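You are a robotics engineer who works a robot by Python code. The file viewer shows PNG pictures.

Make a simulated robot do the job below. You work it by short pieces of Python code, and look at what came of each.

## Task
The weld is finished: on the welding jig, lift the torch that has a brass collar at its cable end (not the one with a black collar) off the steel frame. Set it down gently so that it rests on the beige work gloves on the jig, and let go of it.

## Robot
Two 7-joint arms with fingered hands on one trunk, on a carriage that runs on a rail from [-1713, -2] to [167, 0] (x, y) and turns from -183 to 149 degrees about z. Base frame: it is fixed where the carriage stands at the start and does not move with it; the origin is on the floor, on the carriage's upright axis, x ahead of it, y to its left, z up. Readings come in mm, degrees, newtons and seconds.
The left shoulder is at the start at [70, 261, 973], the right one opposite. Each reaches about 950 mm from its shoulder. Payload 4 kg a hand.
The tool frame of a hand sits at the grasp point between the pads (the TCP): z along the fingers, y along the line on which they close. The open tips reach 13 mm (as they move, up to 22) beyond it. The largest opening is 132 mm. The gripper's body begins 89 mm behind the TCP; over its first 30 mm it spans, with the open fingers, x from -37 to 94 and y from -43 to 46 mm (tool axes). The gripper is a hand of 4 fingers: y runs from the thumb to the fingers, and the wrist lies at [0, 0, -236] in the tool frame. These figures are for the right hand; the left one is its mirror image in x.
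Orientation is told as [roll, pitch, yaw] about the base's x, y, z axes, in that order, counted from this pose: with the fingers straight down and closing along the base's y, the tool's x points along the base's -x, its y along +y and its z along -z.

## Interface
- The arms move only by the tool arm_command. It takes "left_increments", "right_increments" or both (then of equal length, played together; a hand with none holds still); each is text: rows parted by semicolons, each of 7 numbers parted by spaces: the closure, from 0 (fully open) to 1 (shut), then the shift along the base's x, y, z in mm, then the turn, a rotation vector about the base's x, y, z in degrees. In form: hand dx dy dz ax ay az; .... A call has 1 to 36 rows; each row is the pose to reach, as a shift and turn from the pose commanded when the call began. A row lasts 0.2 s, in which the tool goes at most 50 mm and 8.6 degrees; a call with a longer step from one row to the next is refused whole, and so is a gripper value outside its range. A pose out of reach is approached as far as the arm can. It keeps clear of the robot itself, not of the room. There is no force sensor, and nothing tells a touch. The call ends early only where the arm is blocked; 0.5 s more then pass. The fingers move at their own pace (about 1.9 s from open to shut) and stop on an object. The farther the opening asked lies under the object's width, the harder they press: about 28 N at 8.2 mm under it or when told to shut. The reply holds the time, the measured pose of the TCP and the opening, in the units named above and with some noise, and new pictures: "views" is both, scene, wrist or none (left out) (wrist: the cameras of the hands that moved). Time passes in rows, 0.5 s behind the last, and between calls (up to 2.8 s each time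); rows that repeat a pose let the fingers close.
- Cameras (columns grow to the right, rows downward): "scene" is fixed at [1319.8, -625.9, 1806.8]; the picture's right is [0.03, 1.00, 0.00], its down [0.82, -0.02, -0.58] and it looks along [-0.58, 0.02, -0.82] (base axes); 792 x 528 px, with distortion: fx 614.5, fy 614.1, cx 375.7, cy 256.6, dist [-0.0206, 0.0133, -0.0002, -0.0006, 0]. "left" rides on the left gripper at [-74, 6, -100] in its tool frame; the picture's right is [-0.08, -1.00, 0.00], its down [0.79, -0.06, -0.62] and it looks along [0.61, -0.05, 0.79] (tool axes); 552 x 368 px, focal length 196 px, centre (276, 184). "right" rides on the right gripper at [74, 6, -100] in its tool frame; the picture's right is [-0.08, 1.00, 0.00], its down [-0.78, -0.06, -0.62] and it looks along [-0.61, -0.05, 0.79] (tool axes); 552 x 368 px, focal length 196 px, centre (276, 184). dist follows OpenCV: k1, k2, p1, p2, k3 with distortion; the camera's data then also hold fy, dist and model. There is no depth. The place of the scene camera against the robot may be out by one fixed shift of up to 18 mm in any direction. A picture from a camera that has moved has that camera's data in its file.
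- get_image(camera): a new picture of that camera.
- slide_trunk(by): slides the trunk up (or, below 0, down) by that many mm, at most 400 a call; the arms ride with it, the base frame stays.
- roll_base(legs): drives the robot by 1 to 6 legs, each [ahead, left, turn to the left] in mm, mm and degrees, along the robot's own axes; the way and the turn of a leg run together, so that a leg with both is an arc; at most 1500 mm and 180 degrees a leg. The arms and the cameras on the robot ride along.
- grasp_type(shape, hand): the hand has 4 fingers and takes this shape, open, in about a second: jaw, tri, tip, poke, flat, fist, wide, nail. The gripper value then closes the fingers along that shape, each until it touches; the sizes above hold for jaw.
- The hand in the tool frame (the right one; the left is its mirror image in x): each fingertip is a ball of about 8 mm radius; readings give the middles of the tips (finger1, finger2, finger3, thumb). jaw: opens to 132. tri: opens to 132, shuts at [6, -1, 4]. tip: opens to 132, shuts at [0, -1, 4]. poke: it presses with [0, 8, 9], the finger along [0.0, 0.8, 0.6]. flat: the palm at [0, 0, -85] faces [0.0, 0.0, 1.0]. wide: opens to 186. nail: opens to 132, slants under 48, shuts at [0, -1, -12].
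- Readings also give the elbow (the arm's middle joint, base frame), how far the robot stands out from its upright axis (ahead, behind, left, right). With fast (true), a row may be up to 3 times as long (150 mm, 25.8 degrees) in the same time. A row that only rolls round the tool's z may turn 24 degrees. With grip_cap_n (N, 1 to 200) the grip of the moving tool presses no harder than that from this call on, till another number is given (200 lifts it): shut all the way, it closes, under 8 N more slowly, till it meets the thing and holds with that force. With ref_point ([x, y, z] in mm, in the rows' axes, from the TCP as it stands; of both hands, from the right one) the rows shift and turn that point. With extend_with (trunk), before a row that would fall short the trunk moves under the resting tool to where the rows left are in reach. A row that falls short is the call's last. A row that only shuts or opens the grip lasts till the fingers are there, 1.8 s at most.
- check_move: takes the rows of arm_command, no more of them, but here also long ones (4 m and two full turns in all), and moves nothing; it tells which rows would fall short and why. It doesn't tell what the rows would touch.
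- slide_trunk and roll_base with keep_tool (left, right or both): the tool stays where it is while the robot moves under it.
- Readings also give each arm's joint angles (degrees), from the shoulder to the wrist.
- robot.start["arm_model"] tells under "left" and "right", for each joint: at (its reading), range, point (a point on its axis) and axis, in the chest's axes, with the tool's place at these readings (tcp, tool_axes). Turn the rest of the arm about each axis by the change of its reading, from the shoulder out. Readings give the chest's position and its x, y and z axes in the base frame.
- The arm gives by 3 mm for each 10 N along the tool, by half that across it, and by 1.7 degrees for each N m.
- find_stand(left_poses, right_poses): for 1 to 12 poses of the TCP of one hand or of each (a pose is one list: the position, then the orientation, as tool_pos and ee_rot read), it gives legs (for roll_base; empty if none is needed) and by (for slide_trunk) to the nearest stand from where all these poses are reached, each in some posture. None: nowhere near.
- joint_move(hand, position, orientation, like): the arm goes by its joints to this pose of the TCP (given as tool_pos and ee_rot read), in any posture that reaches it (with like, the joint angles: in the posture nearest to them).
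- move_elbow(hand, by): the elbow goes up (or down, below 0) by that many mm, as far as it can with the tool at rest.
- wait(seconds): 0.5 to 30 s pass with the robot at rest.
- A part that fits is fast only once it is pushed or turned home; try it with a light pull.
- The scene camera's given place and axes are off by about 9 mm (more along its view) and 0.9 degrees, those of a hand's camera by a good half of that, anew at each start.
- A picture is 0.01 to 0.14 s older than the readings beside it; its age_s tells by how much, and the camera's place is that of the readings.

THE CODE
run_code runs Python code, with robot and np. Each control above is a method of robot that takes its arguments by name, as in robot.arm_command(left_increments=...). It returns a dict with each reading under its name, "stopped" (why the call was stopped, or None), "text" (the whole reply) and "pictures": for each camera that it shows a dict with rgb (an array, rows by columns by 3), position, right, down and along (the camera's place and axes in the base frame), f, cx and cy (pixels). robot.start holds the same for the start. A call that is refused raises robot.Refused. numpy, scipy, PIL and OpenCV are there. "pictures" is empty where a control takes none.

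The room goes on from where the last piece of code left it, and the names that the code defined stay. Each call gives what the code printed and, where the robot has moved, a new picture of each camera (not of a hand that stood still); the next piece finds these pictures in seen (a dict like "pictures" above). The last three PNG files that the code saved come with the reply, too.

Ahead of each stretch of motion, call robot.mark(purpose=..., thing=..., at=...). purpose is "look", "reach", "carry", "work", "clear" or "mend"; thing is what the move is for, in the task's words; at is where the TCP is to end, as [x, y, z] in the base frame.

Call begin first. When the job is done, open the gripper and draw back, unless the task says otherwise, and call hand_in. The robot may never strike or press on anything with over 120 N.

Request:
begin()

```text
The code runs in /workdir/runs/start0.
time_s: 0.0
left_tool_pos: [555.6, -62.1, 1087.5]
left_ee_rot: [0.1, 0.0, 0.0]
left_gripper_width: 131.9
left_shape: jaw
left_fingertips: [[-23.3, 73.9, 3.9], [0.1, 74.6, 5.0], [22.2, 74.5, 5.2], [0.6, -75.6, 4.2]]
left_joint angles: [123.5, -9.2, -89.8, 30.6, -67.2, 115.2, -45.0]
left_elbow: [372.3, 169.9, 1172.0]
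right_tool_pos: [449.3, -495.9, 1109.1]
right_ee_rot: [0.0, 0.0, 0.1]
right_gripper_width: 131.8
right_shape: jaw
right_fingertips: [[22.7, 74.3, 5.1], [-0.2, 73.7, 5.0], [-23.2, 74.0, 4.8], [0.1, -74.1, 3.7]]
right_joint angles: [-4.6, 141.7, 2.4, 72.9, -39.2, 100.3, 81.2]
right_elbow: [127.2, -489.8, 1263.7]
trunk travel left (down, up): [-450.0, 490.0]
robot x, y, heading: [0.1, -0.5, 0.2]
stands out: [656.0, 1923.0, 327.0, 602.0]
chest position: [0.2, -0.4, 971.7]
chest axes: [[1.0, 0.0, 0.0], [0.0, 1.0, 0.0], [0.0, 0.0, 1.0]]
at 0 s; pictures: scene, right, left
```

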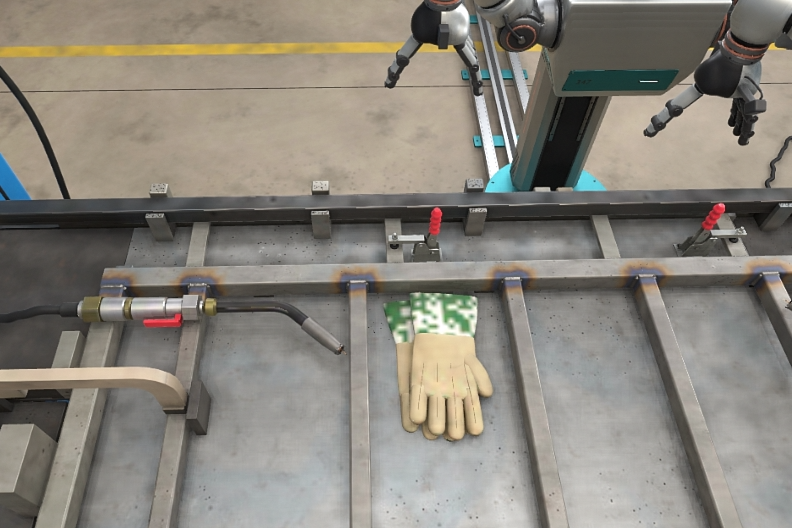

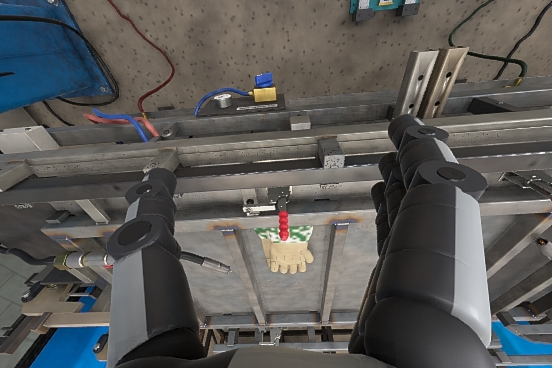

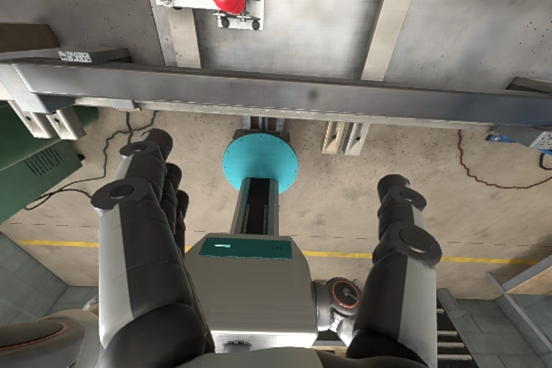

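```python
import numpy as np, cv2
from PIL import Image
S=robot.start
print(S.keys())
for k,p in S['pictures'].items():
    print(k,{a:(b if a!='rgb' else b.shape) for a,b in p.items()})
print(S['arm_model'])
def save(img,name,box=None,s=3):
    if box: img=img[box[1]:box[3],box[0]:box[2]]
    Image.fromarray(cv2.resize(img,None,fx=s,fy=s,interpolation=cv2.INTER_CUBIC)).save(name)
save(S['pictures']['scene']['rgb'],'a.png',(0,230,400,460),4)
save(S['pictures']['scene']['rgb'],'b.png',None,2)
save(S['pictures']['right']['rgb'],'c.png',None,3)
```

```text
dict_keys(['stopped', 'text', 'time_s', 'left_tool_pos', 'left_ee_rot', 'left_gripper_width', 'left_shape', 'left_fingertips', 'left_joint angles', 'left_elbow', 'right_tool_pos', 'right_ee_rot', 'right_gripper_width', 'right_shape', 'right_fingertips', 'right_joint angles', 'right_elbow', 'trunk travel left (down, up)', 'robot x, y, heading', 'stands out', 'chest position', 'chest axes', 'pictures', 'arm_model'])
scene {'position': array([1319.8, -625.9, 1806.8]), 'right': array([0.0284, 0.9996, 0.    ]), 'down': array([ 0.8175, -0.0232, -0.5755]), 'along': array([-0.5753,  0.0163, -0.8178]), 'f': 614.5, 'cx': 375.7, 'cy': 256.6, 'fy': 614.1, 'dist': array([-0.0206,  0.0133, -0.0002, -0.0006,  0.    ]), 'model': 'radial', 'age_s': 0.108, 'rgb': (528, 792, 3)}
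right {'position': array([ 375.1, -489.2, 1208. ]), 'right': array([ 7.75e-02,  9.97e-01, -6.00e-04]), 'down': array([ 0.7843, -0.0606,  0.6174]), 'along': array([ 0.6156, -0.0484, -0.7866]), 'f': 196.4, 'cx': 276.0, 'cy': 184.0, 'age_s': 0.022, 'rgb': (368, 552, 3)}
left {'position': array([ 628.9,  -58.1, 1187.8]), 'right': array([ 7.860e-02, -9.969e-01, -7.000e-04]), 'down': array([-0.7851, -0.0623,  0.6164]), 'along': array([-0.6145, -0.048 , -0.7875]), 'f': 196.4, 'cx': 276.0, 'cy': 184.0, 'age_s': 0.03, 'rgb': (368, 552, 3)}
{'left': {'at': [123.49, -9.17, -89.83, 30.6, -67.19, 115.16, -45.02], 'range': [[-66.0, 170.0], [-23.0, 147.0], [-147.0, 147.0], [2.0, 144.0], [-164.0, 164.0], [-115.0, 115.0], [-172.0, 172.0]], 'point': [[70.0, 187.9, 0.0], [70.0, 261.0, 0.0], [162.0, 243.2, 60.9], [372.6, 170.7, 200.3], [457.0, 127.1, 256.2], [555.1, -62.4, 351.8], [555.1, -62.4, 296.8]], 'axis': [[0.0, -1.0, 0.0], [-0.5517, 0.0, 0.834], [-0.8234, 0.1594, -0.5447], [0.5513, -0.003, -0.8343], [-0.6402, 0.6397, -0.4254], [0.7068, 0.7074, 0.0], [-0.0001, 0.0002, 1.0]], 'slides': [False, False, False, False, False, False, False], 'tcp': [555.1, -62.4, 115.5], 'tool_axes': [[-1.0, -0.0001, -0.0001], [-0.0001, 1.0, -0.0002], [0.0001, -0.0002, -1.0]]}, 'right': {'at': [-4.61, 141.65, 2.45, 72.87, -39.16, 100.28, 81.22], 'range': [[-66.0, 170.0], [-23.0, 147.0], [-147.0, 147.0], [2.0, 144.0], [-164.0, 164.0], [-115.0, 115.0], [-172.0, 172.0]], 'point': [[70.0, -188.0, 0.0], [70.0, -261.1, 0.0], [77.1, -330.4, 87.4], [124.8, -491.2, 289.6], [220.3, -526.0, 332.3], [448.6, -495.9, 372.5], [448.7, -495.9, 317.5]], 'axis': [[0.0, -1.0, 0.0], [-0.9968, 0.0, 0.0804], [0.0631, -0.6205, 0.7817], [0.0073, 0.7835, 0.6213], [0.9723, -0.1507, 0.1786], [0.1532, 0.9882, 0.0], [0.0002, 0.0, -1.0]],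 'slides': [False, False, False, False, False, False, False], 'tcp': [448.7, -495.9, 136.1], 'tool_axes': [[-1.0, 0.0006, -0.0002], [0.0006, 1.0, 0.0], [0.0002, 0.0, -1.0]]}}
at 0 s; pictures: a.png, b.png, c.png
```

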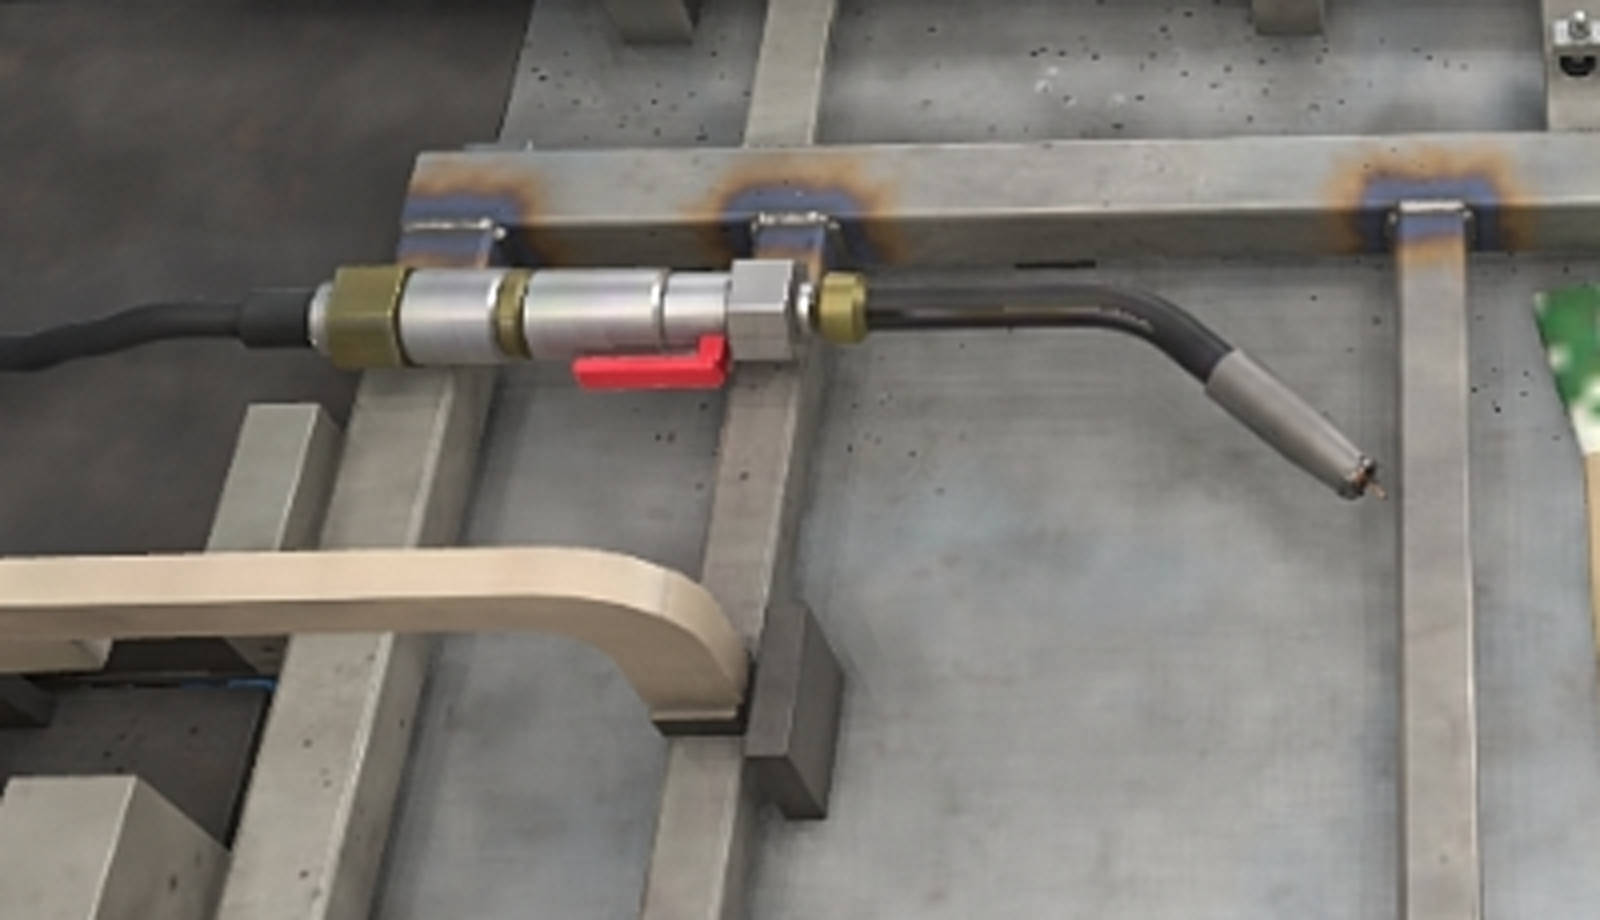

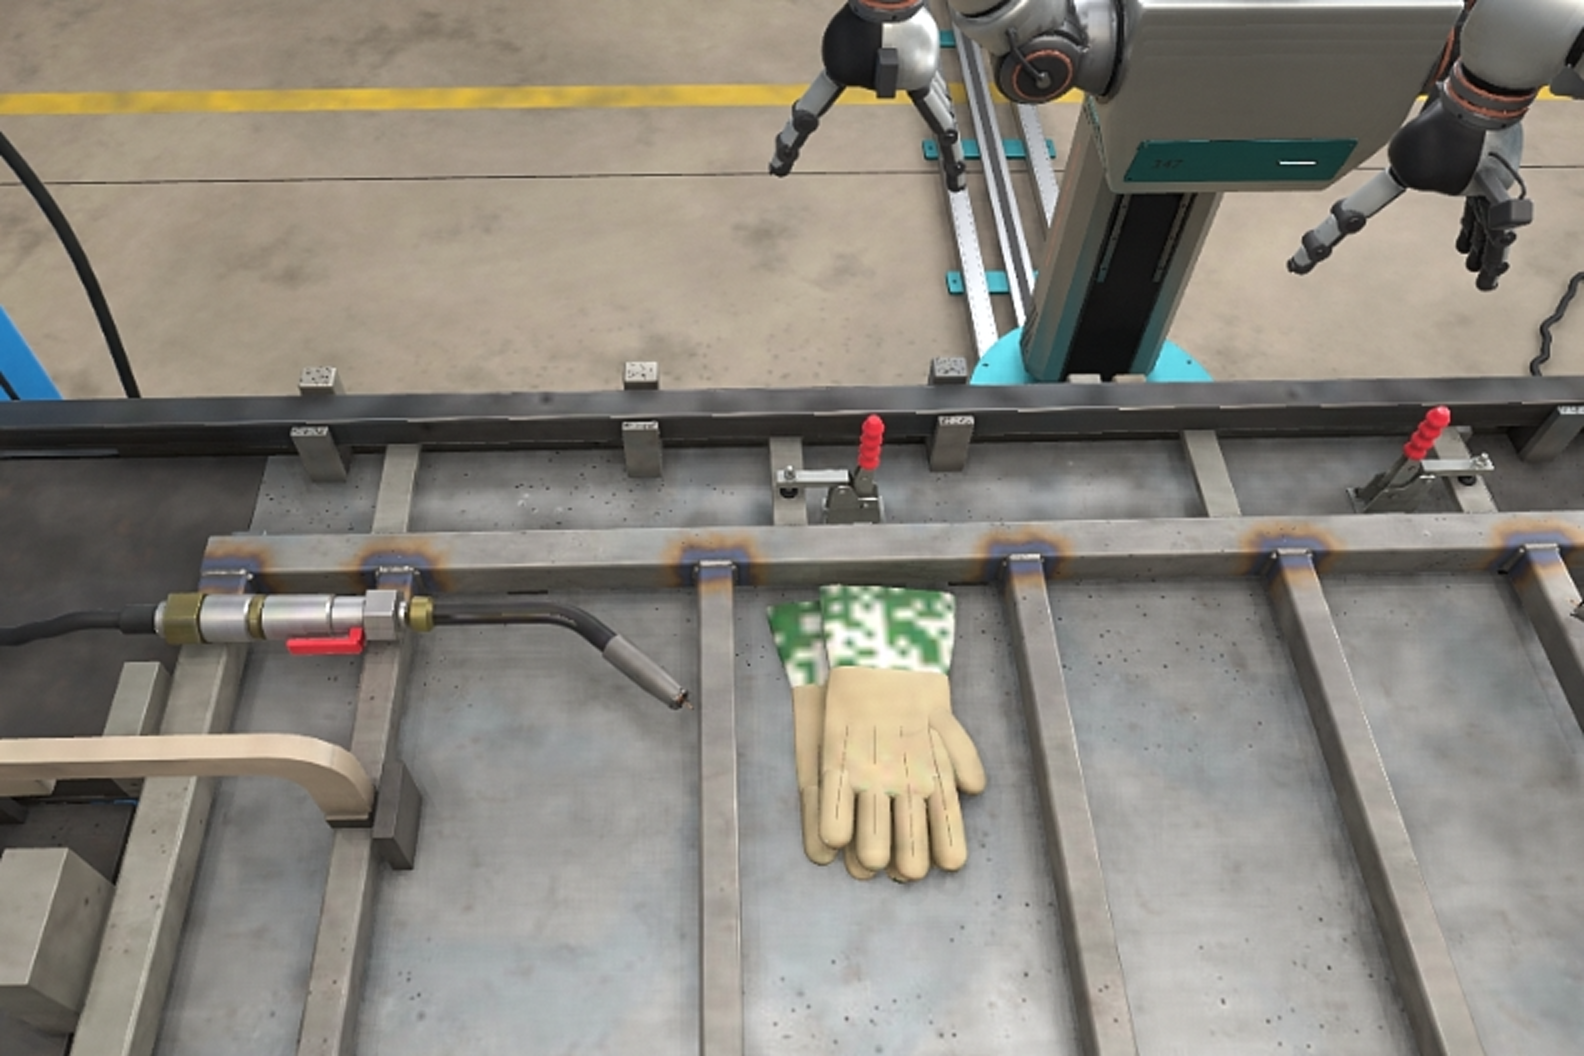

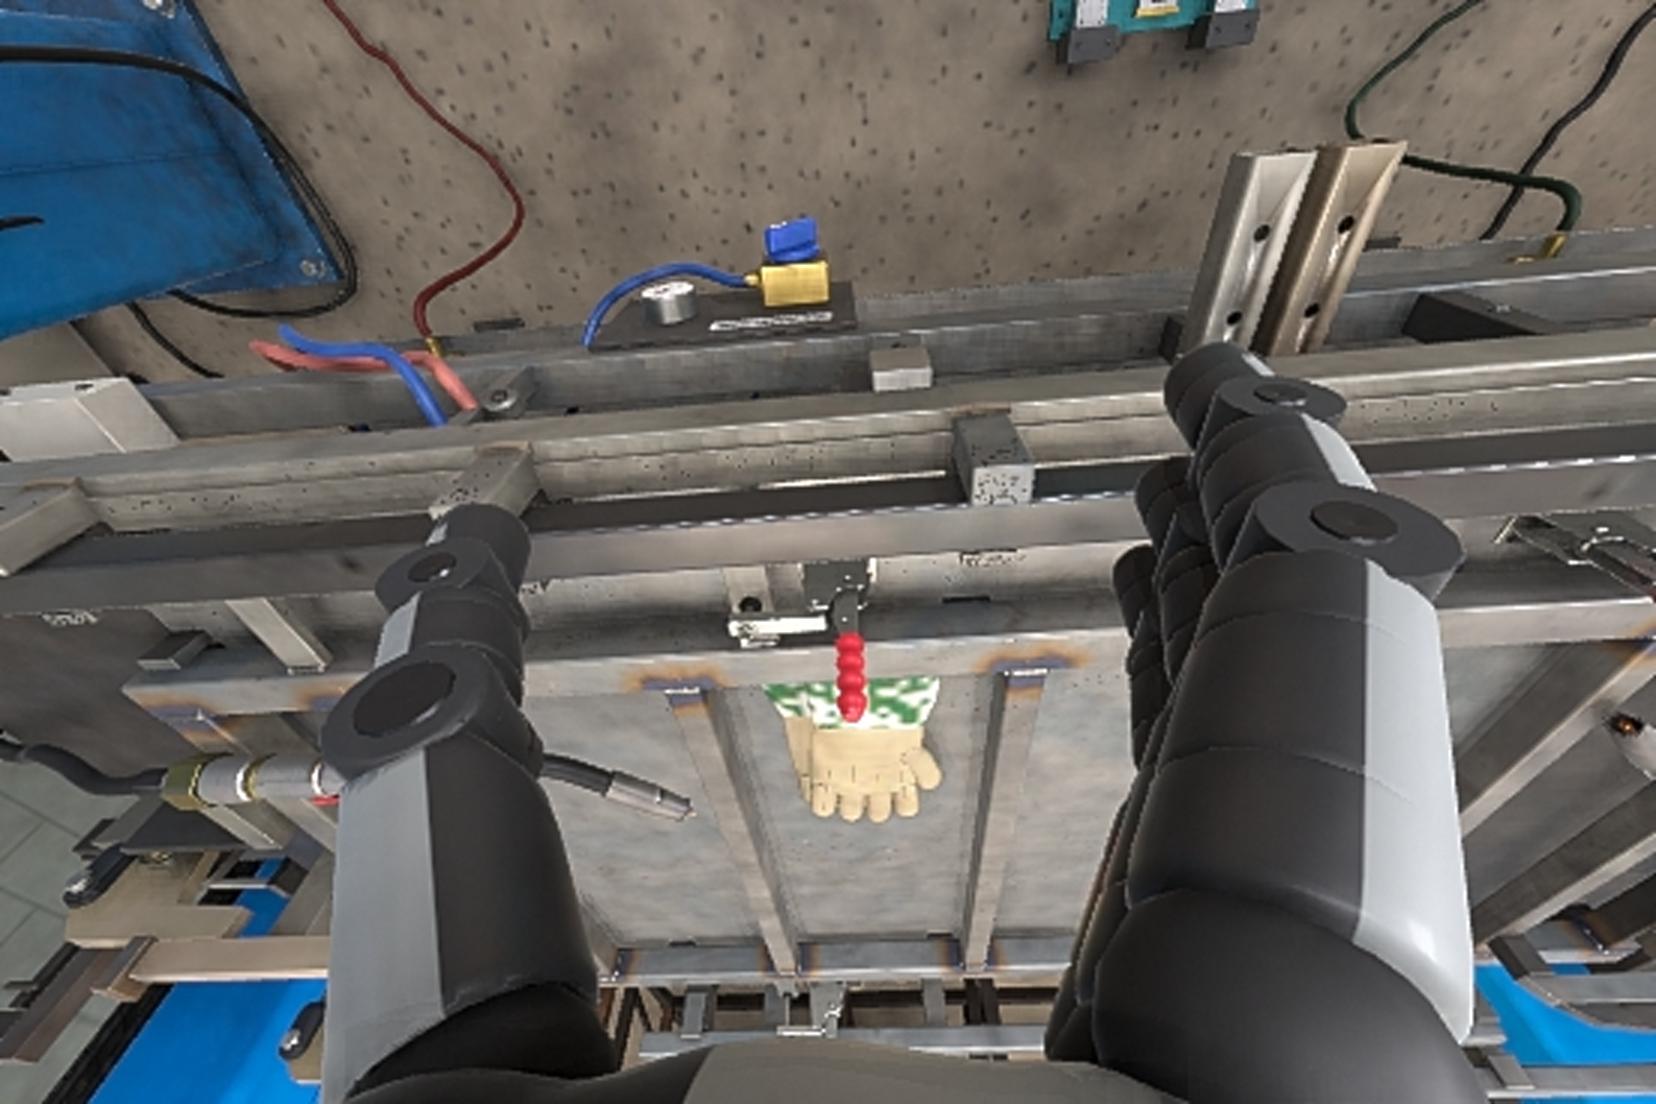

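```python
def ray(p,u,v):
    if 'dist' in p:
        K=np.array([[p['f'],0,p['cx']],[0,p.get('fy',p['f']),p['cy']],[0,0,1]])
        x,y=cv2.undistortPoints(np.array([[[u,v]]],float),K,np.array(p['dist']))[0,0]
    else:
        x=(u-p['cx'])/p['f']; y=(v-p['cy'])/p['f']
    d=np.array(p['along'])+x*np.array(p['right'])+y*np.array(p['down'])
    return np.array(p['position']),d/np.linalg.norm(d)
def tri(obs):
    A=np.zeros((3,3));b=np.zeros(3);rs=[ray(*o) for o in obs]
    for o,d in rs:
        M=np.eye(3)-np.outer(d,d);A+=M;b+=M@o
    X=np.linalg.solve(A,b)
    return X,[np.linalg.norm(np.cross(X-o,d)) for o,d in rs]
def onz(p,u,v,z):
    o,d=ray(p,u,v);return o+d*(z-o[2])/d[2]
def proj(p,X):
    X=np.array(X,float)-p['position'];z=X@p['along'];x=X@p['right']/z;y=X@p['down']/z
    if 'dist' in p:
        k1,k2,p1,p2,k3=p['dist'];r=x*x+y*y;c=1+k1*r+k2*r*r
        x,y=x*c+2*p1*x*y+p2*(r+2*x*x),y*c+p1*(r+2*y*y)+2*p2*x*y
    return np.array([p['cx']+p['f']*x,p['cy']+p.get('fy',p['f'])*y])
np.set_printoptions(precision=1,suppress=True)
sc=S['pictures']['scene'];rc=S['pictures']['right'];lc=S['pictures']['left']
pts={'tip':((341,350),(230,271)),
'collar':((91,309),(62,262)),
'ring':((128,309),(83,259)),
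'weld3':((358,282),(227,230)),
'weld4':((512,279),(341,223.5)),
'weld1':((113,286),(63,239)),
'clamptop':((436,211),(284,237)),
'finger mid':((456,438),(293,273.5)),
'thumb':((487,396),(311,262)),
'cuffline':((474,335),(307,243)),
'nozzle base':((305,322),(204,262)),
}
for k,(a,b) in pts.items():
    print(k,*tri([(sc,*a),(rc,*b)]))
save(sc['rgb'],'a.png',(340,240,560,460),5)
save(rc['rgb'],'b.png',(0,180,360,330),5)
save(lc['rgb'],'c.png',None,3)
```

```text
tip [ 884.4 -662.1  931.7] [np.float64(6.24531818981673), np.float64(6.245318189816511)]
collar [  800.4 -1076.5   935.6] [np.float64(1.8511660771043976), np.float64(1.8511660771039657)]
ring [  797.9 -1019.3   930.8] [np.float64(0.2530360506883857), np.float64(0.2530360506883093)]
weld3 [ 740.9 -637.9  906.9] [np.float64(2.530765934593153), np.float64(2.5307659345931914)]
weld4 [ 739.7 -368.4  905.1] [np.float64(2.1560234073191067), np.float64(2.1560234073190436)]
weld1 [  743.  -1059.    909.1] [np.float64(6.071470119010574), np.float64(6.071470119010796)]
clamptop [ 657.8 -500.9  996.4] [np.float64(3.5127741734490687), np.float64(3.512774173448987)]
finger mid [1010.6 -488.3  879.4] [np.float64(5.79664273202938), np.float64(5.79664273202938)]
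thumb [ 943.8 -431.6  879.5] [np.float64(6.0740243071046836), np.float64(6.074024307104619)]
cuffline [ 837.6 -443.5  885.4] [np.float64(3.014745355065848), np.float64(3.014745355065734)]
nozzle base [ 833.9 -720.1  932.3] [np.float64(6.847528801116521), np.float64(6.847528801116272)]
at 0 s; pictures: a.png, b.png, c.png
```

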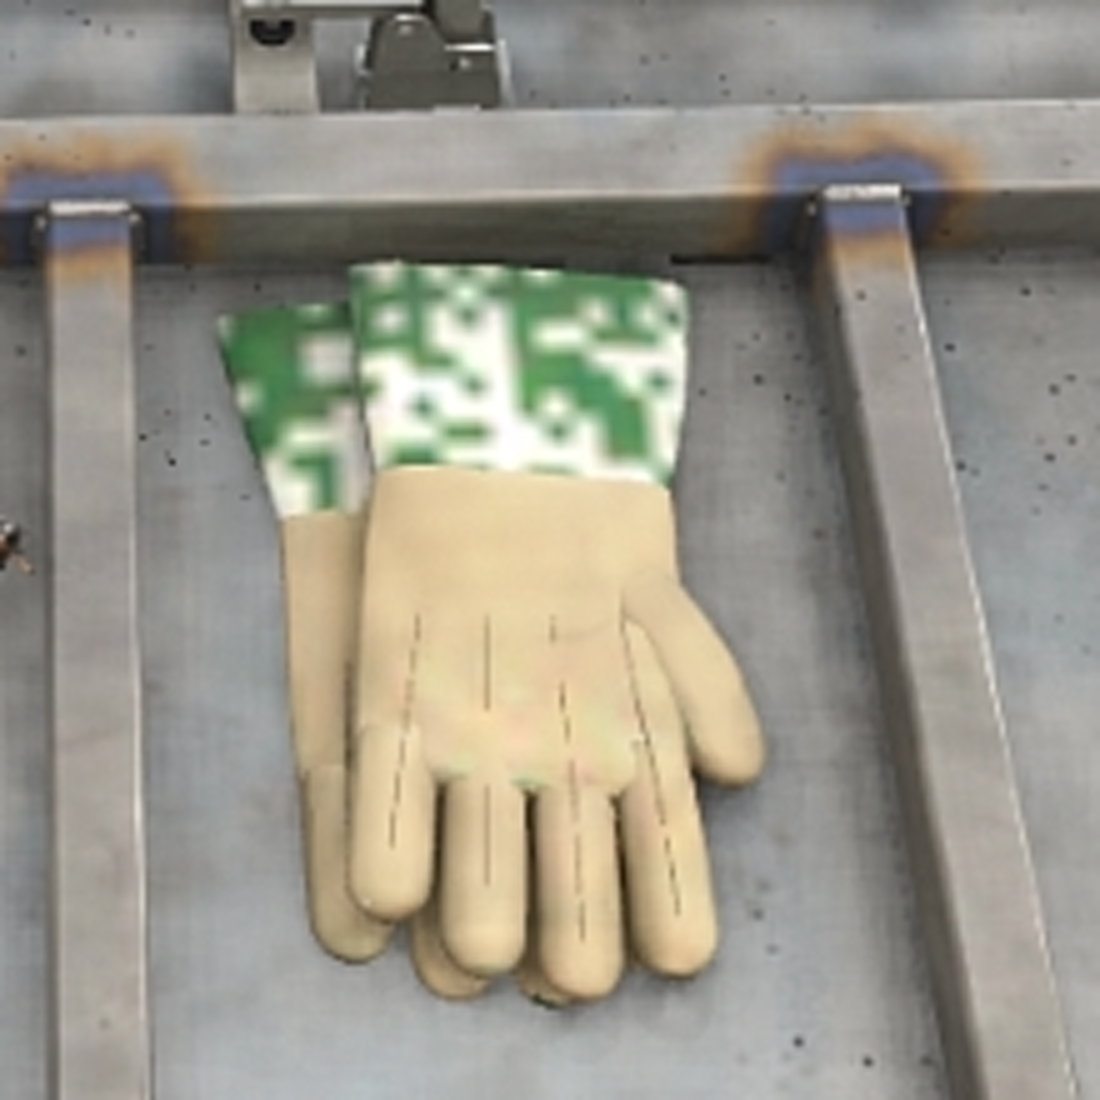

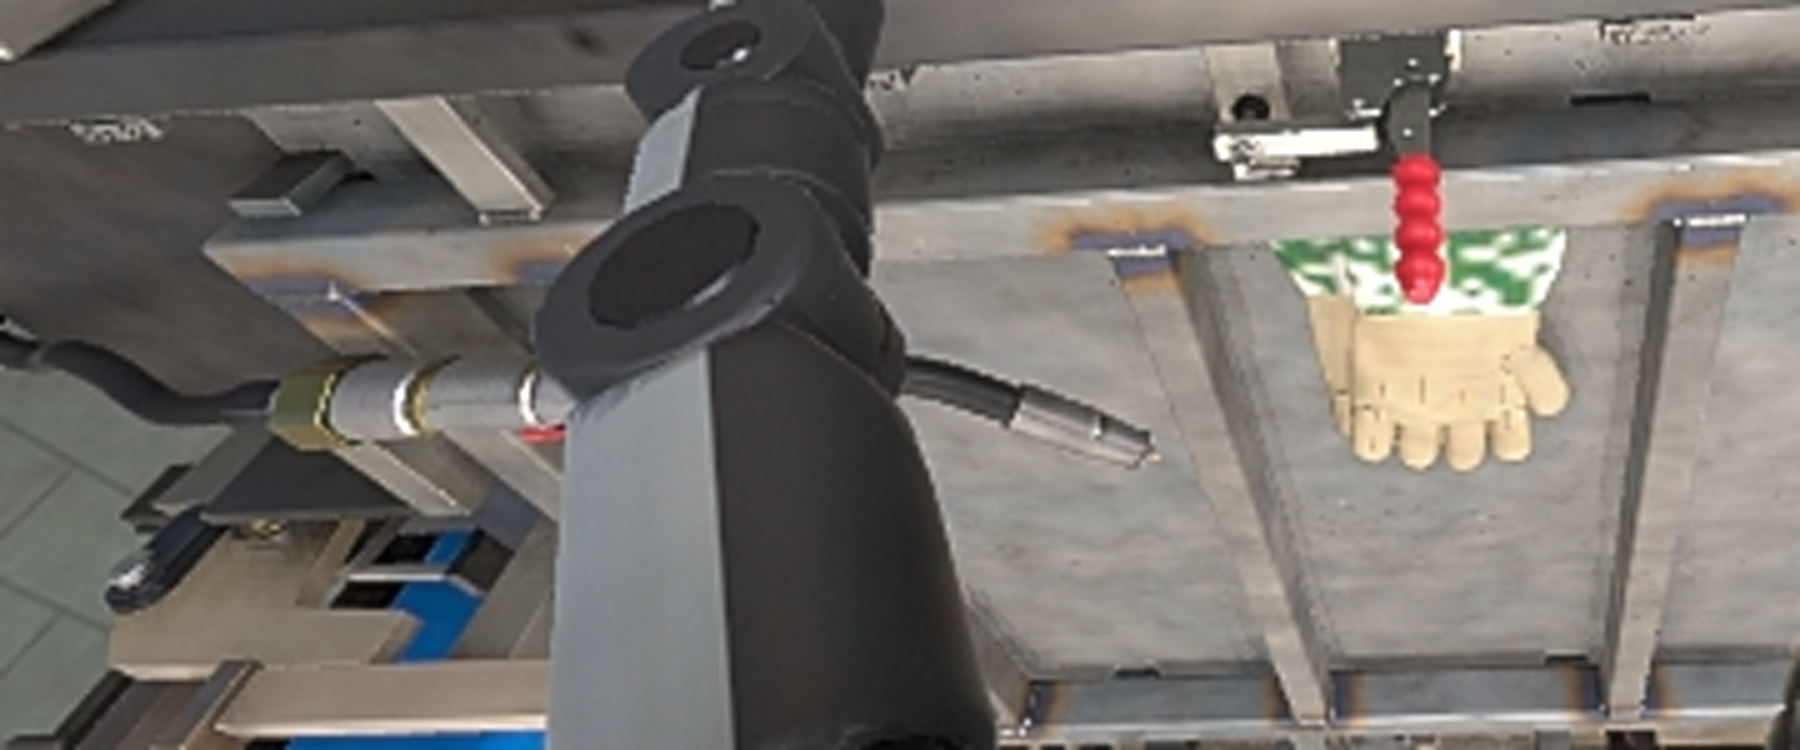

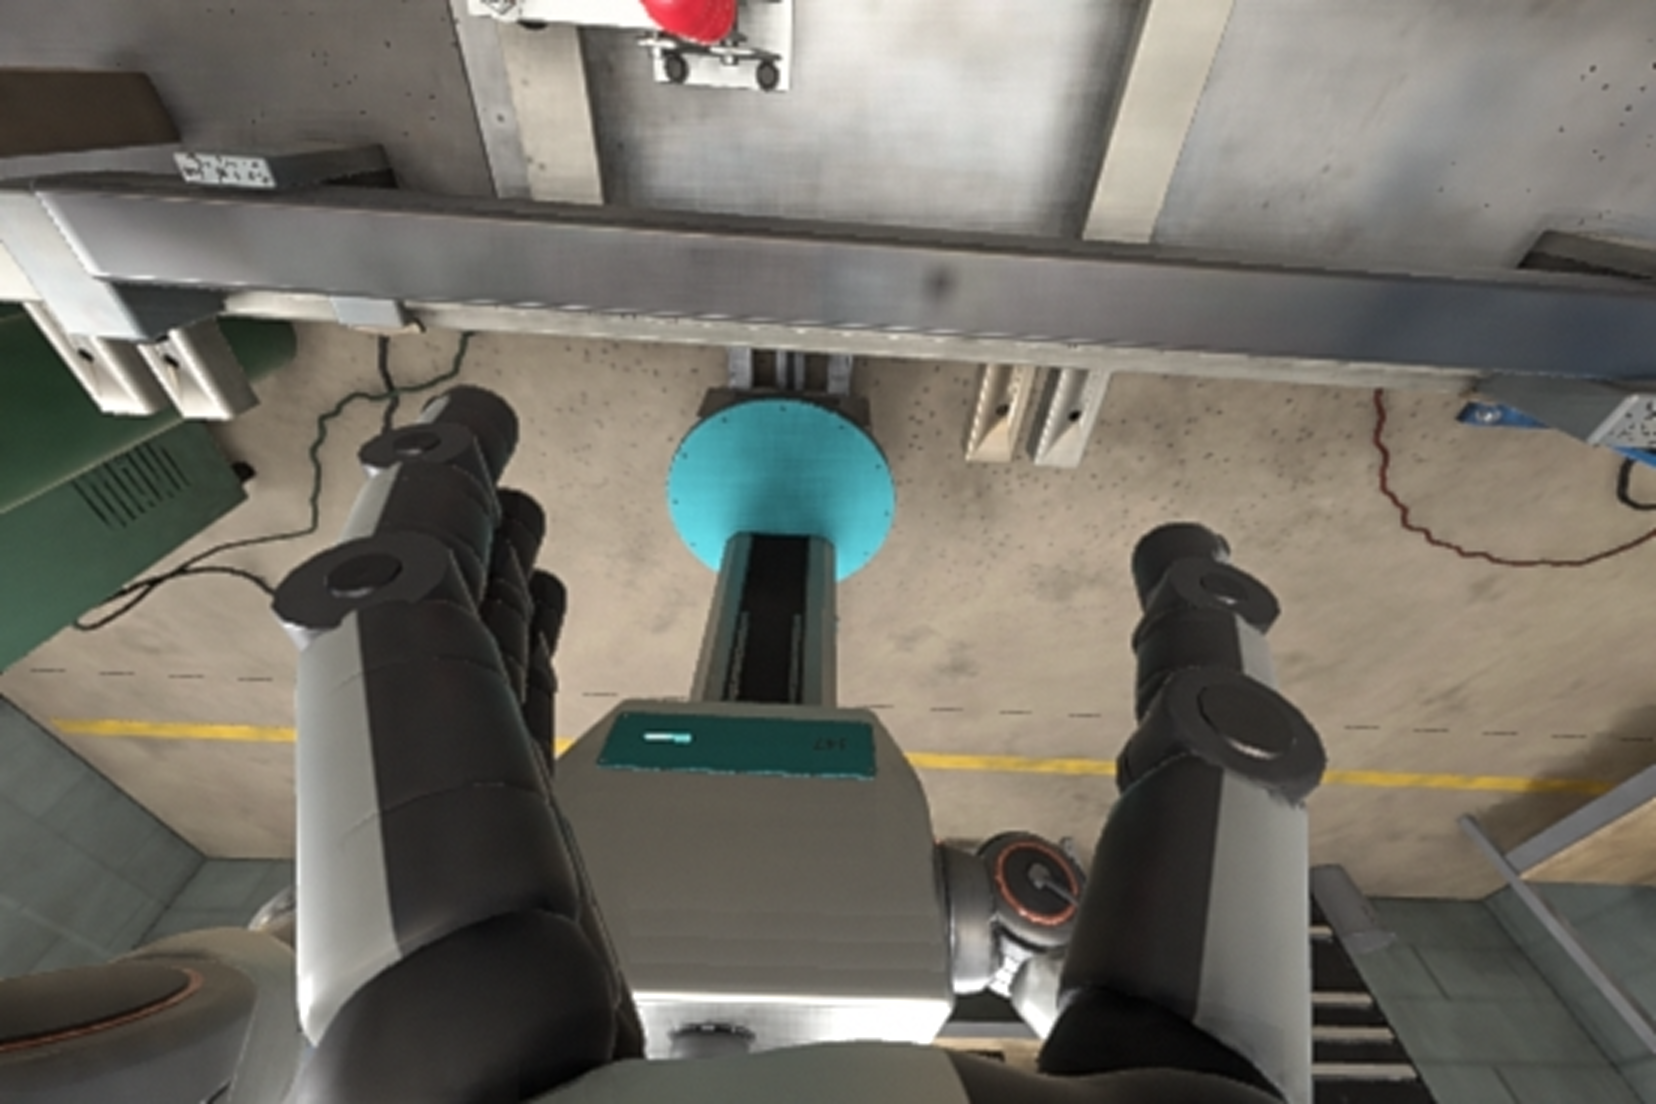

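```python
from scipy.spatial.transform import Rotation as Ro
def avg(cam,n=6):
    ps=[]
    for i in range(n):
        r=robot.get_image(camera=cam); ps.append(r['pictures'][cam])
    p=dict(ps[-1]); p['rgb']=np.mean([q['rgb'] for q in ps],0).round().astype(np.uint8)
    for k in ['position','right','down','along']: p[k]=np.mean([q[k] for q in ps],0)
    return p
sc0=avg('scene');rc0=avg('right');lc0=avg('left')
print(rc0['position'],rc0['along'])
for n,(u,v) in dict(tailend=(60,309.5),relief=(77.5,309),collar0=(83,309),collar1=(101,309),ring=(128,308.5),trig0=(144,323),trig1=(182,323),hex0=(182,307.5),hex1=(198,307.5),nut0=(204,307),nut1=(216,307),bend=(277,306.5),noz0=(305,322),tip=(341,350),cable=(0,318)).items():
    print(n,onz(sc,u,v,930))
for n,(u,v) in dict(b2l=(176,370),b2r=(190,370),b3l=(350,400),b3r=(367,400),b4l=(523,400),b4r=(540,400),longfar=(300,282),longnear=(300,265)).items():
    print(n,onz(sc,u,v,908))
for n,(u,v) in dict(cuffL=(410,293),cuffR=(478,297),wristL=(415,334),wristR=(474,337),pinky=(418,423),ring=(437,435),mid=(456,439),index=(475,435),thumb=(487,397),knL=(426,395),knR=(466,397)).items():
    print(n,onz(sc,u,v,886))
R0=np.diag([-1.,1,-1])
def rpy2R(e): return Ro.from_euler('xyz',e,degrees=True).as_matrix()@R0
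def R2rpy(R): return Ro.from_matrix(R@R0.T).as_euler('xyz',degrees=True)
def graspR(al,be,psi=90):
    a=np.array([np.cos(np.radians(psi)),np.sin(np.radians(psi)),0]);up=np.array([0,0,1.]);b=np.cross(a,up)
    d=-(al*a-be*b+np.sqrt(1-al*al-be*be)*up)
    y=np.cross(a,d);y/=np.linalg.norm(y)
    if y@b>0:y=-y
    return np.column_stack([np.cross(y,d),y,d])
for al,be in [(0,0),(.5,.3),(.55,.35),(.45,.45),(.6,.4),(.75,0),(.65,.2)]:
    g=[798,-915,930,*R2rpy(graspR(al,be))];p=[950,-475,910,*R2rpy(graspR(al,be,20))]
    for L in ([g],[p],[g,p]):
        try:
            r=robot.find_stand(right_poses=[list(map(float,x)) for x in L]);print(al,be,len(L),r['text'][:200].replace('\n',' | '))
        except robot.Refused as e: print('ref',e)
save(sc0['rgb'],'a.png',(40,260,240,360),8)
save(rc0['rgb'],'b.png',(200,200,360,290),10)
save(sc0['rgb'],'c.png',(370,0,792,230),4)
```

```text
[ 375.1 -489.2 1208. ] [ 0.6 -0.  -0.8]
tailend [  795.1 -1132.4   930. ]
relief [  794.9 -1103.6   930. ]
collar0 [  795.2 -1094.5   930. ]
collar1 [  796.  -1064.6   930. ]
ring [  796.2 -1020.1   930. ]
trig0 [ 824.3 -988.4  930. ]
trig1 [ 826.  -926.6  930. ]
hex0 [ 796.7 -931.   930. ]
hex1 [ 797.5 -904.5  930. ]
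nut0 [ 796.8 -894.7  930. ]
nut1 [ 797.3 -874.9  930. ]
bend [ 799.2 -774.2  930. ]
noz0 [ 829.6 -726.8  930. ]
tip [ 881.6 -668.2  930. ]
cable [  808.6 -1226.9   930. ]
b2l [ 898.6 -930.8  908. ]
b2r [ 899.1 -908.5  908. ]
b3l [ 956.1 -655.1  908. ]
b3r [ 956.9 -629.   908. ]
b4l [ 964.  -388.9  908. ]
b4r [ 964.8 -362.7  908. ]
longfar [ 737.8 -741.   908. ]
longnear [ 701.9 -742.6  908. ]
cuffL [ 752.1 -549.4  886. ]
cuffR [ 763.8 -430.8  886. ]
wristL [ 833.3 -545.9  886. ]
wristR [ 841.9 -447.2  886. ]
pinky [ 987.6 -551.2  886. ]
ring [1007.2 -523.5  886. ]
mid [1014.3 -495.2  886. ]
index [1009.  -465.6  886. ]
thumb [ 948.6 -439.3  886. ]
knL [ 942.3 -535.5  886. ]
knR [ 947.6 -472.5  886. ]
0 0 1 legs: None | by: None
0 0 1 legs: [[164.4, 0.2, 0.0], [0.0, 0.0, 30.0]] | by: 100.0
0 0 2 legs: None | by: None
0.5 0.3 1 legs: None | by: None
0.5 0.3 1 legs: [[164.4, 0.2, 0.0], [0.0, 0.0, 60.0]] | by: 100.0
0.5 0.3 2 legs: None | by: None
0.55 0.35 1 legs: None | by: None
0.55 0.35 1 legs: [[164.4, 0.2, 0.0], [0.0, 0.0, 60.0]] | by: 100.0
0.55 0.35 2 legs: None | by: None
0.45 0.45 1 legs: None | by: None
0.45 0.45 1 legs: [[164.4, 0.2, 0.0], [0.0, 0.0, 60.0]] | by: 100.0
0.45 0.45 2 legs: None | by: None
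0.6 0.4 1 legs: [[164.4, 0.2, 0.0], [0.0, 0.0, 15.0]] | by: 100.0
0.6 0.4 1 legs: [[164.4, 0.2, 0.0], [0.0, 0.0, 60.0]] | by: 100.0
0.6 0.4 2 legs: None | by: None
0.75 0 1 legs: None | by: None
0.75 0 1 legs: None | by: None
0.75 0 2 legs: None | by: None
0.65 0.2 1 legs: None | by: None
0.65 0.2 1 legs: None | by: None
0.65 0.2 2 legs: None | by: None
at 0 s; pictures: scene, a.png, b.png, c.png
```

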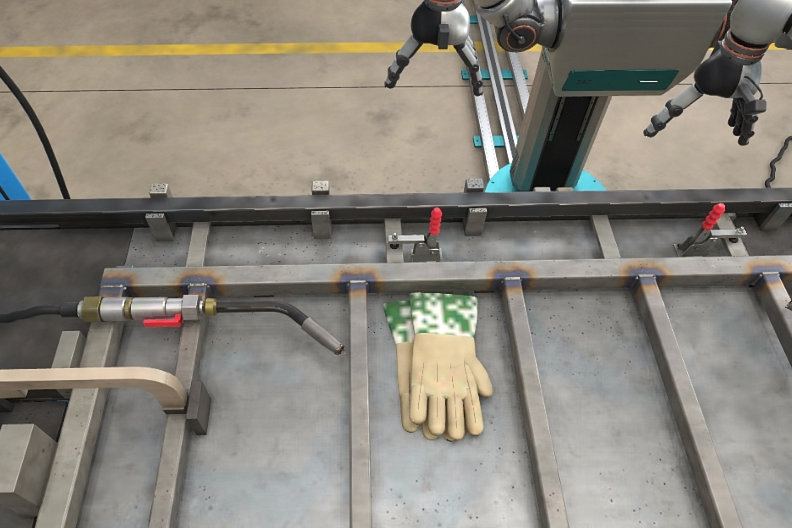

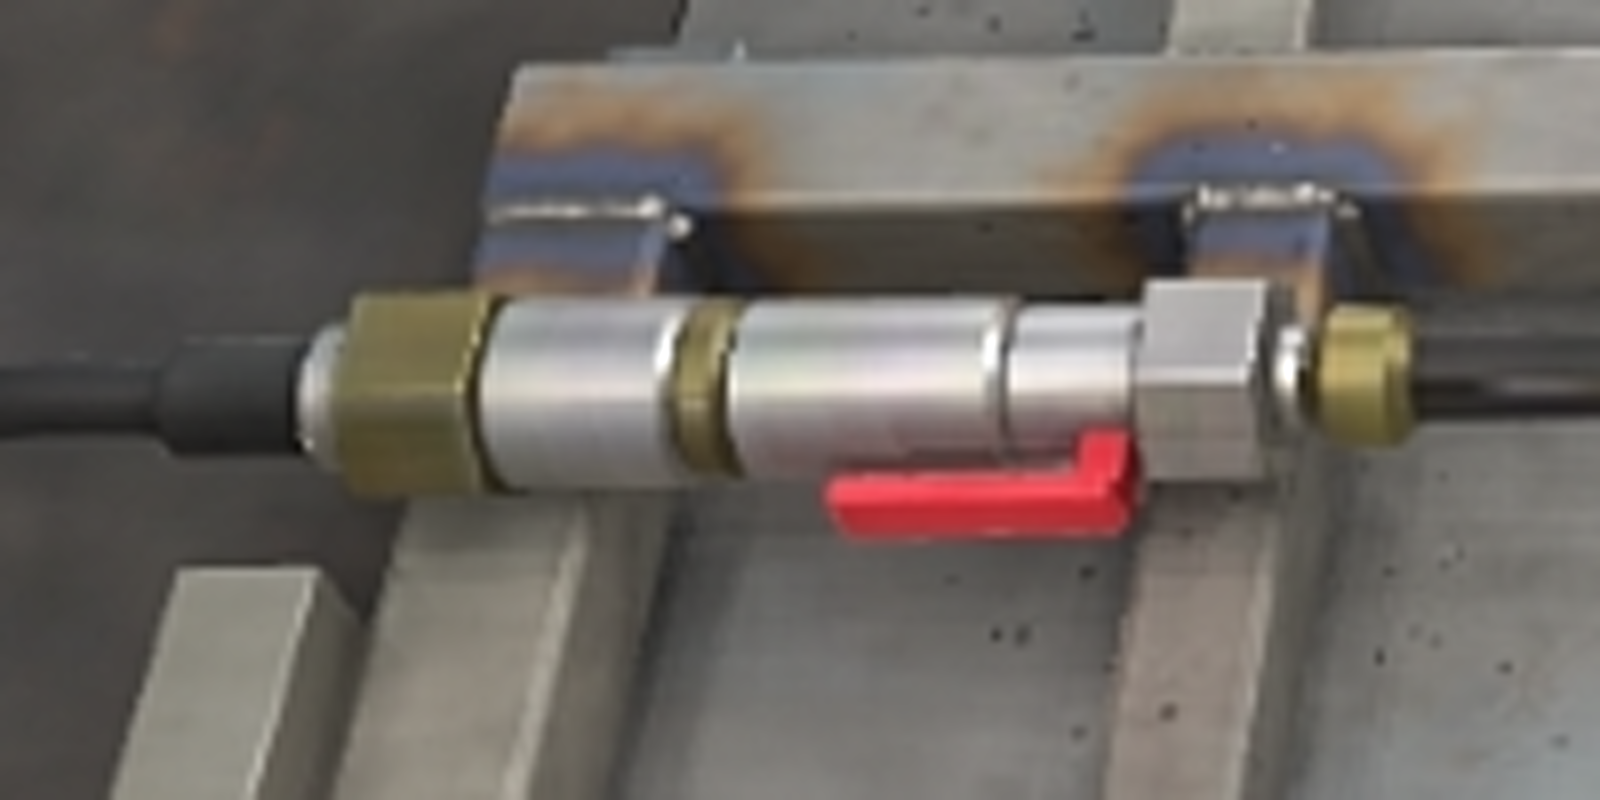

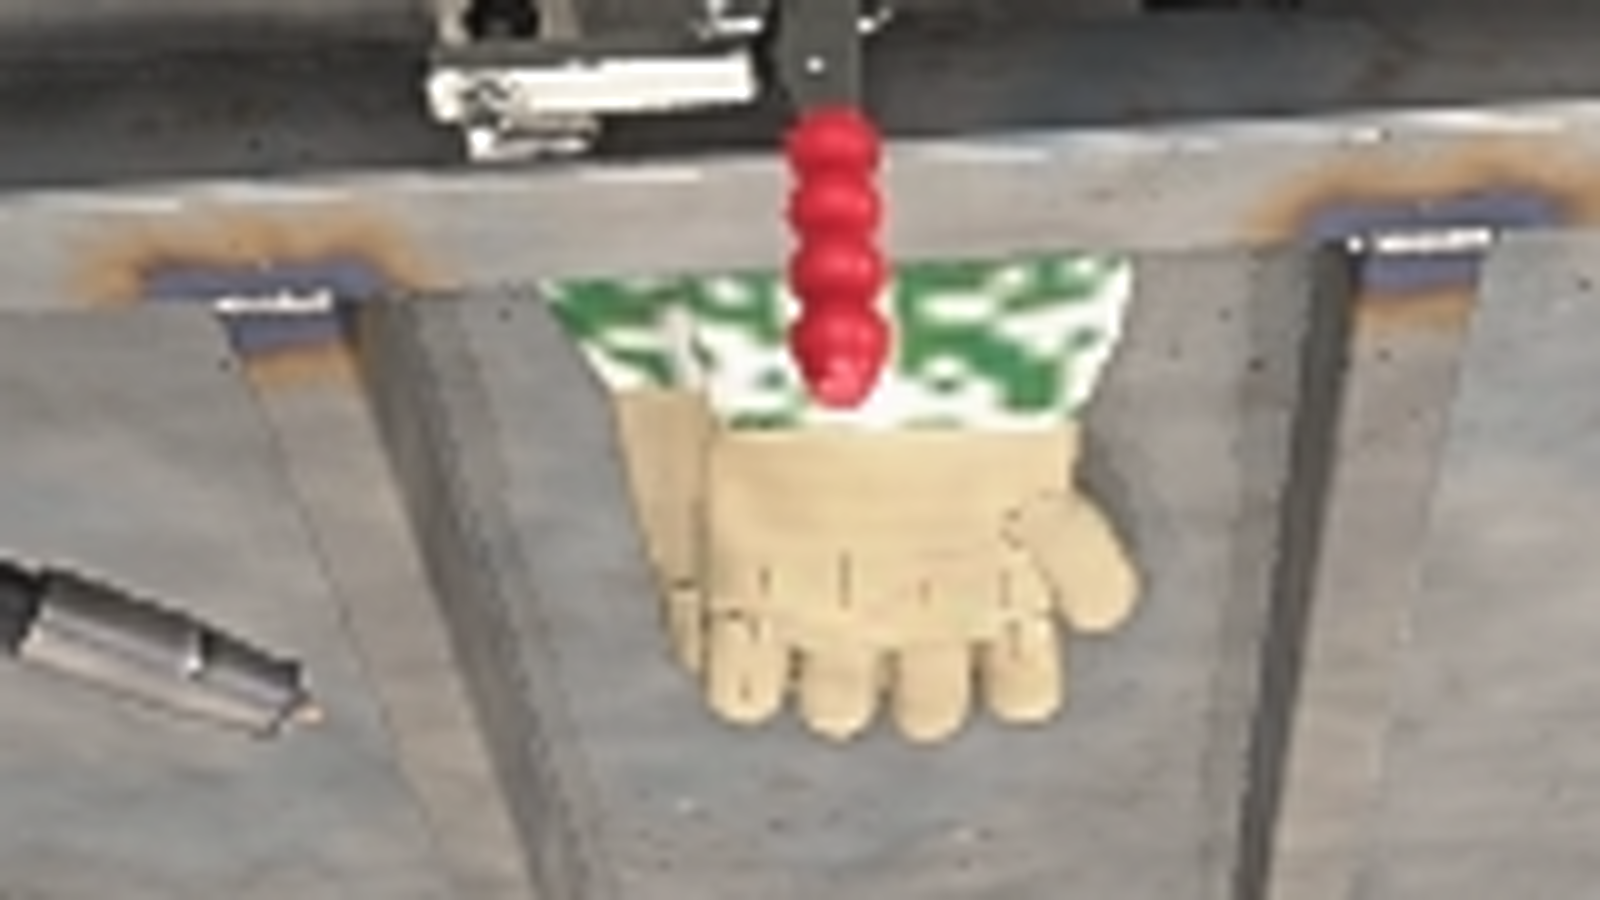

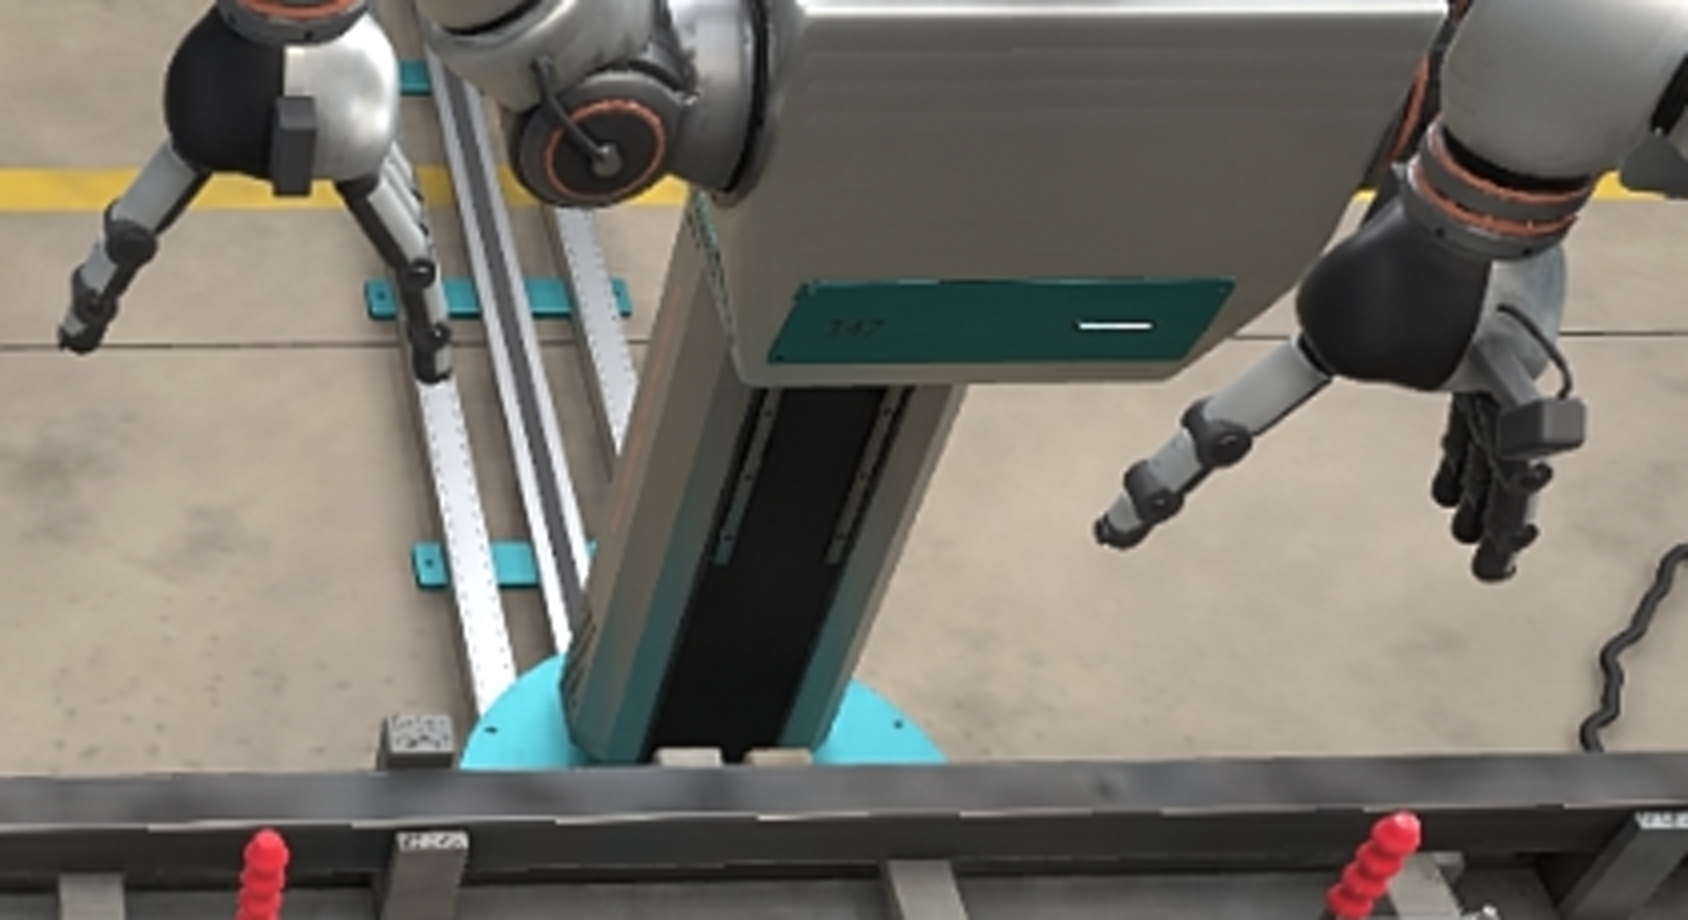

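```python
AM=S['arm_model']['right']
def fk(q,AM=AM):
    T=np.eye(4);pts=[]
    for i in range(7):
        p=np.array(AM['point'][i]);a=np.array(AM['axis'][i]);a=a/np.linalg.norm(a)
        pts.append(T[:3,:3]@p+T[:3,3])
        R=Ro.from_rotvec(a*np.radians(q[i]-AM['at'][i])).as_matrix()
        M=np.eye(4);M[:3,:3]=R;M[:3,3]=p-R@p;T=T@M
    return T[:3,:3]@np.array(AM['tcp'])+T[:3,3],T[:3,:3]@np.array(AM['tool_axes']).T,pts
q=np.array(AM['at'])
for e in [2,5,10,15,20,25,30,40]:
    qq=q.copy();qq[3]=e;_,_,pts=fk(qq);print(e,np.linalg.norm(pts[5]-pts[1]))
def Rz(h):return Ro.from_euler('z',h,degrees=True).as_matrix()
def rows(poses,P0,Rr0,grips):
    return '; '.join(' '.join(f'{v:.3f}' for v in [g,*(np.array(P)-P0),*Ro.from_matrix(R@Rr0.T).as_rotvec(degrees=True)]) for (P,R),g in zip(poses,grips))
P0=np.array([448.9,-495.9,1108.5]);Rr0=rpy2R([0,0,0])
def virt(P,R,x,h,dz): return Rz(-h)@(np.array(P,float)-[x,0,dz]),Rz(-h)@R
for al,be in [(.5,.3),(.55,.35),(.45,.45),(.5,.45)]:
    ps=[virt([798,-915,1030],graspR(al,be),165,17,130),virt([798,-915,930],graspR(al,be),165,17,130)]
    r=robot.check_move(right_increments=rows(ps,P0,Rr0,[0.4,0.4]))
    W=ps[1][0]-236*ps[1][1][:,2]-[0,0,972]
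    print(al,be,np.linalg.norm(W-[70,-261,0]),r['text'])
for n,X in dict(rth=[449,-571,1104],rf=[472,-422,1103],lth=[555,-138,1083],lf=[578,12,1083]).items(): print(n,proj(sc,X))
```

```text
2 706.1626702190719
5 706.1065987643675
10 704.9474340022194
15 702.458317780173
20 698.6441159817017
25 693.5122884061667
30 687.0728788340683
40 670.3243272916552
0.5 0.3 705.9637791444037 right hand would fall short: row 1 (row 1: joint 4 at its end (1 is at the shoulder); short by 16.0 mm and 2.0 degrees; another posture of the arm reaches the last pose; with extend_with the robot looks for a place from which the rows are in reach)
right fingertips at the last pose, as now bent (base frame): [[262.0, -1060.0, 781.0], [272.0, -1043.0, 771.0], [282.0, -1025.0, 760.0], [405.0, -1083.0, 823.0]]
0.55 0.35 689.2268130092923 every row is in reach
right fingertips at the last pose, as now bent (base frame): [[264.0, -1060.0, 777.0], [274.0, -1044.0, 765.0], [285.0, -1027.0, 754.0], [403.0, -1083.0, 829.0]]
0.45 0.45 695.1467695074891 every row is in reach
right fingertips at the last pose, as now bent (base frame): [[267.0, -1062.0, 768.0], [278.0, -1044.0, 759.0], [289.0, -1026.0, 750.0], [401.0, -1081.0, 835.0]]
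0.5 0.45 685.2693639231846 every row is in reach
right fingertips at the last pose, as now bent (base frame): [[267.0, -1062.0, 768.0], [279.0, -1045.0, 758.0], [290.0, -1027.0, 748.0], [400.0, -1081.0, 836.0]]
rth [392.9  80.8]
rf [479.   88.4]
lth [649.7 127.3]
lf [741.3 135.2]
at 0 s; pictures: scene
```

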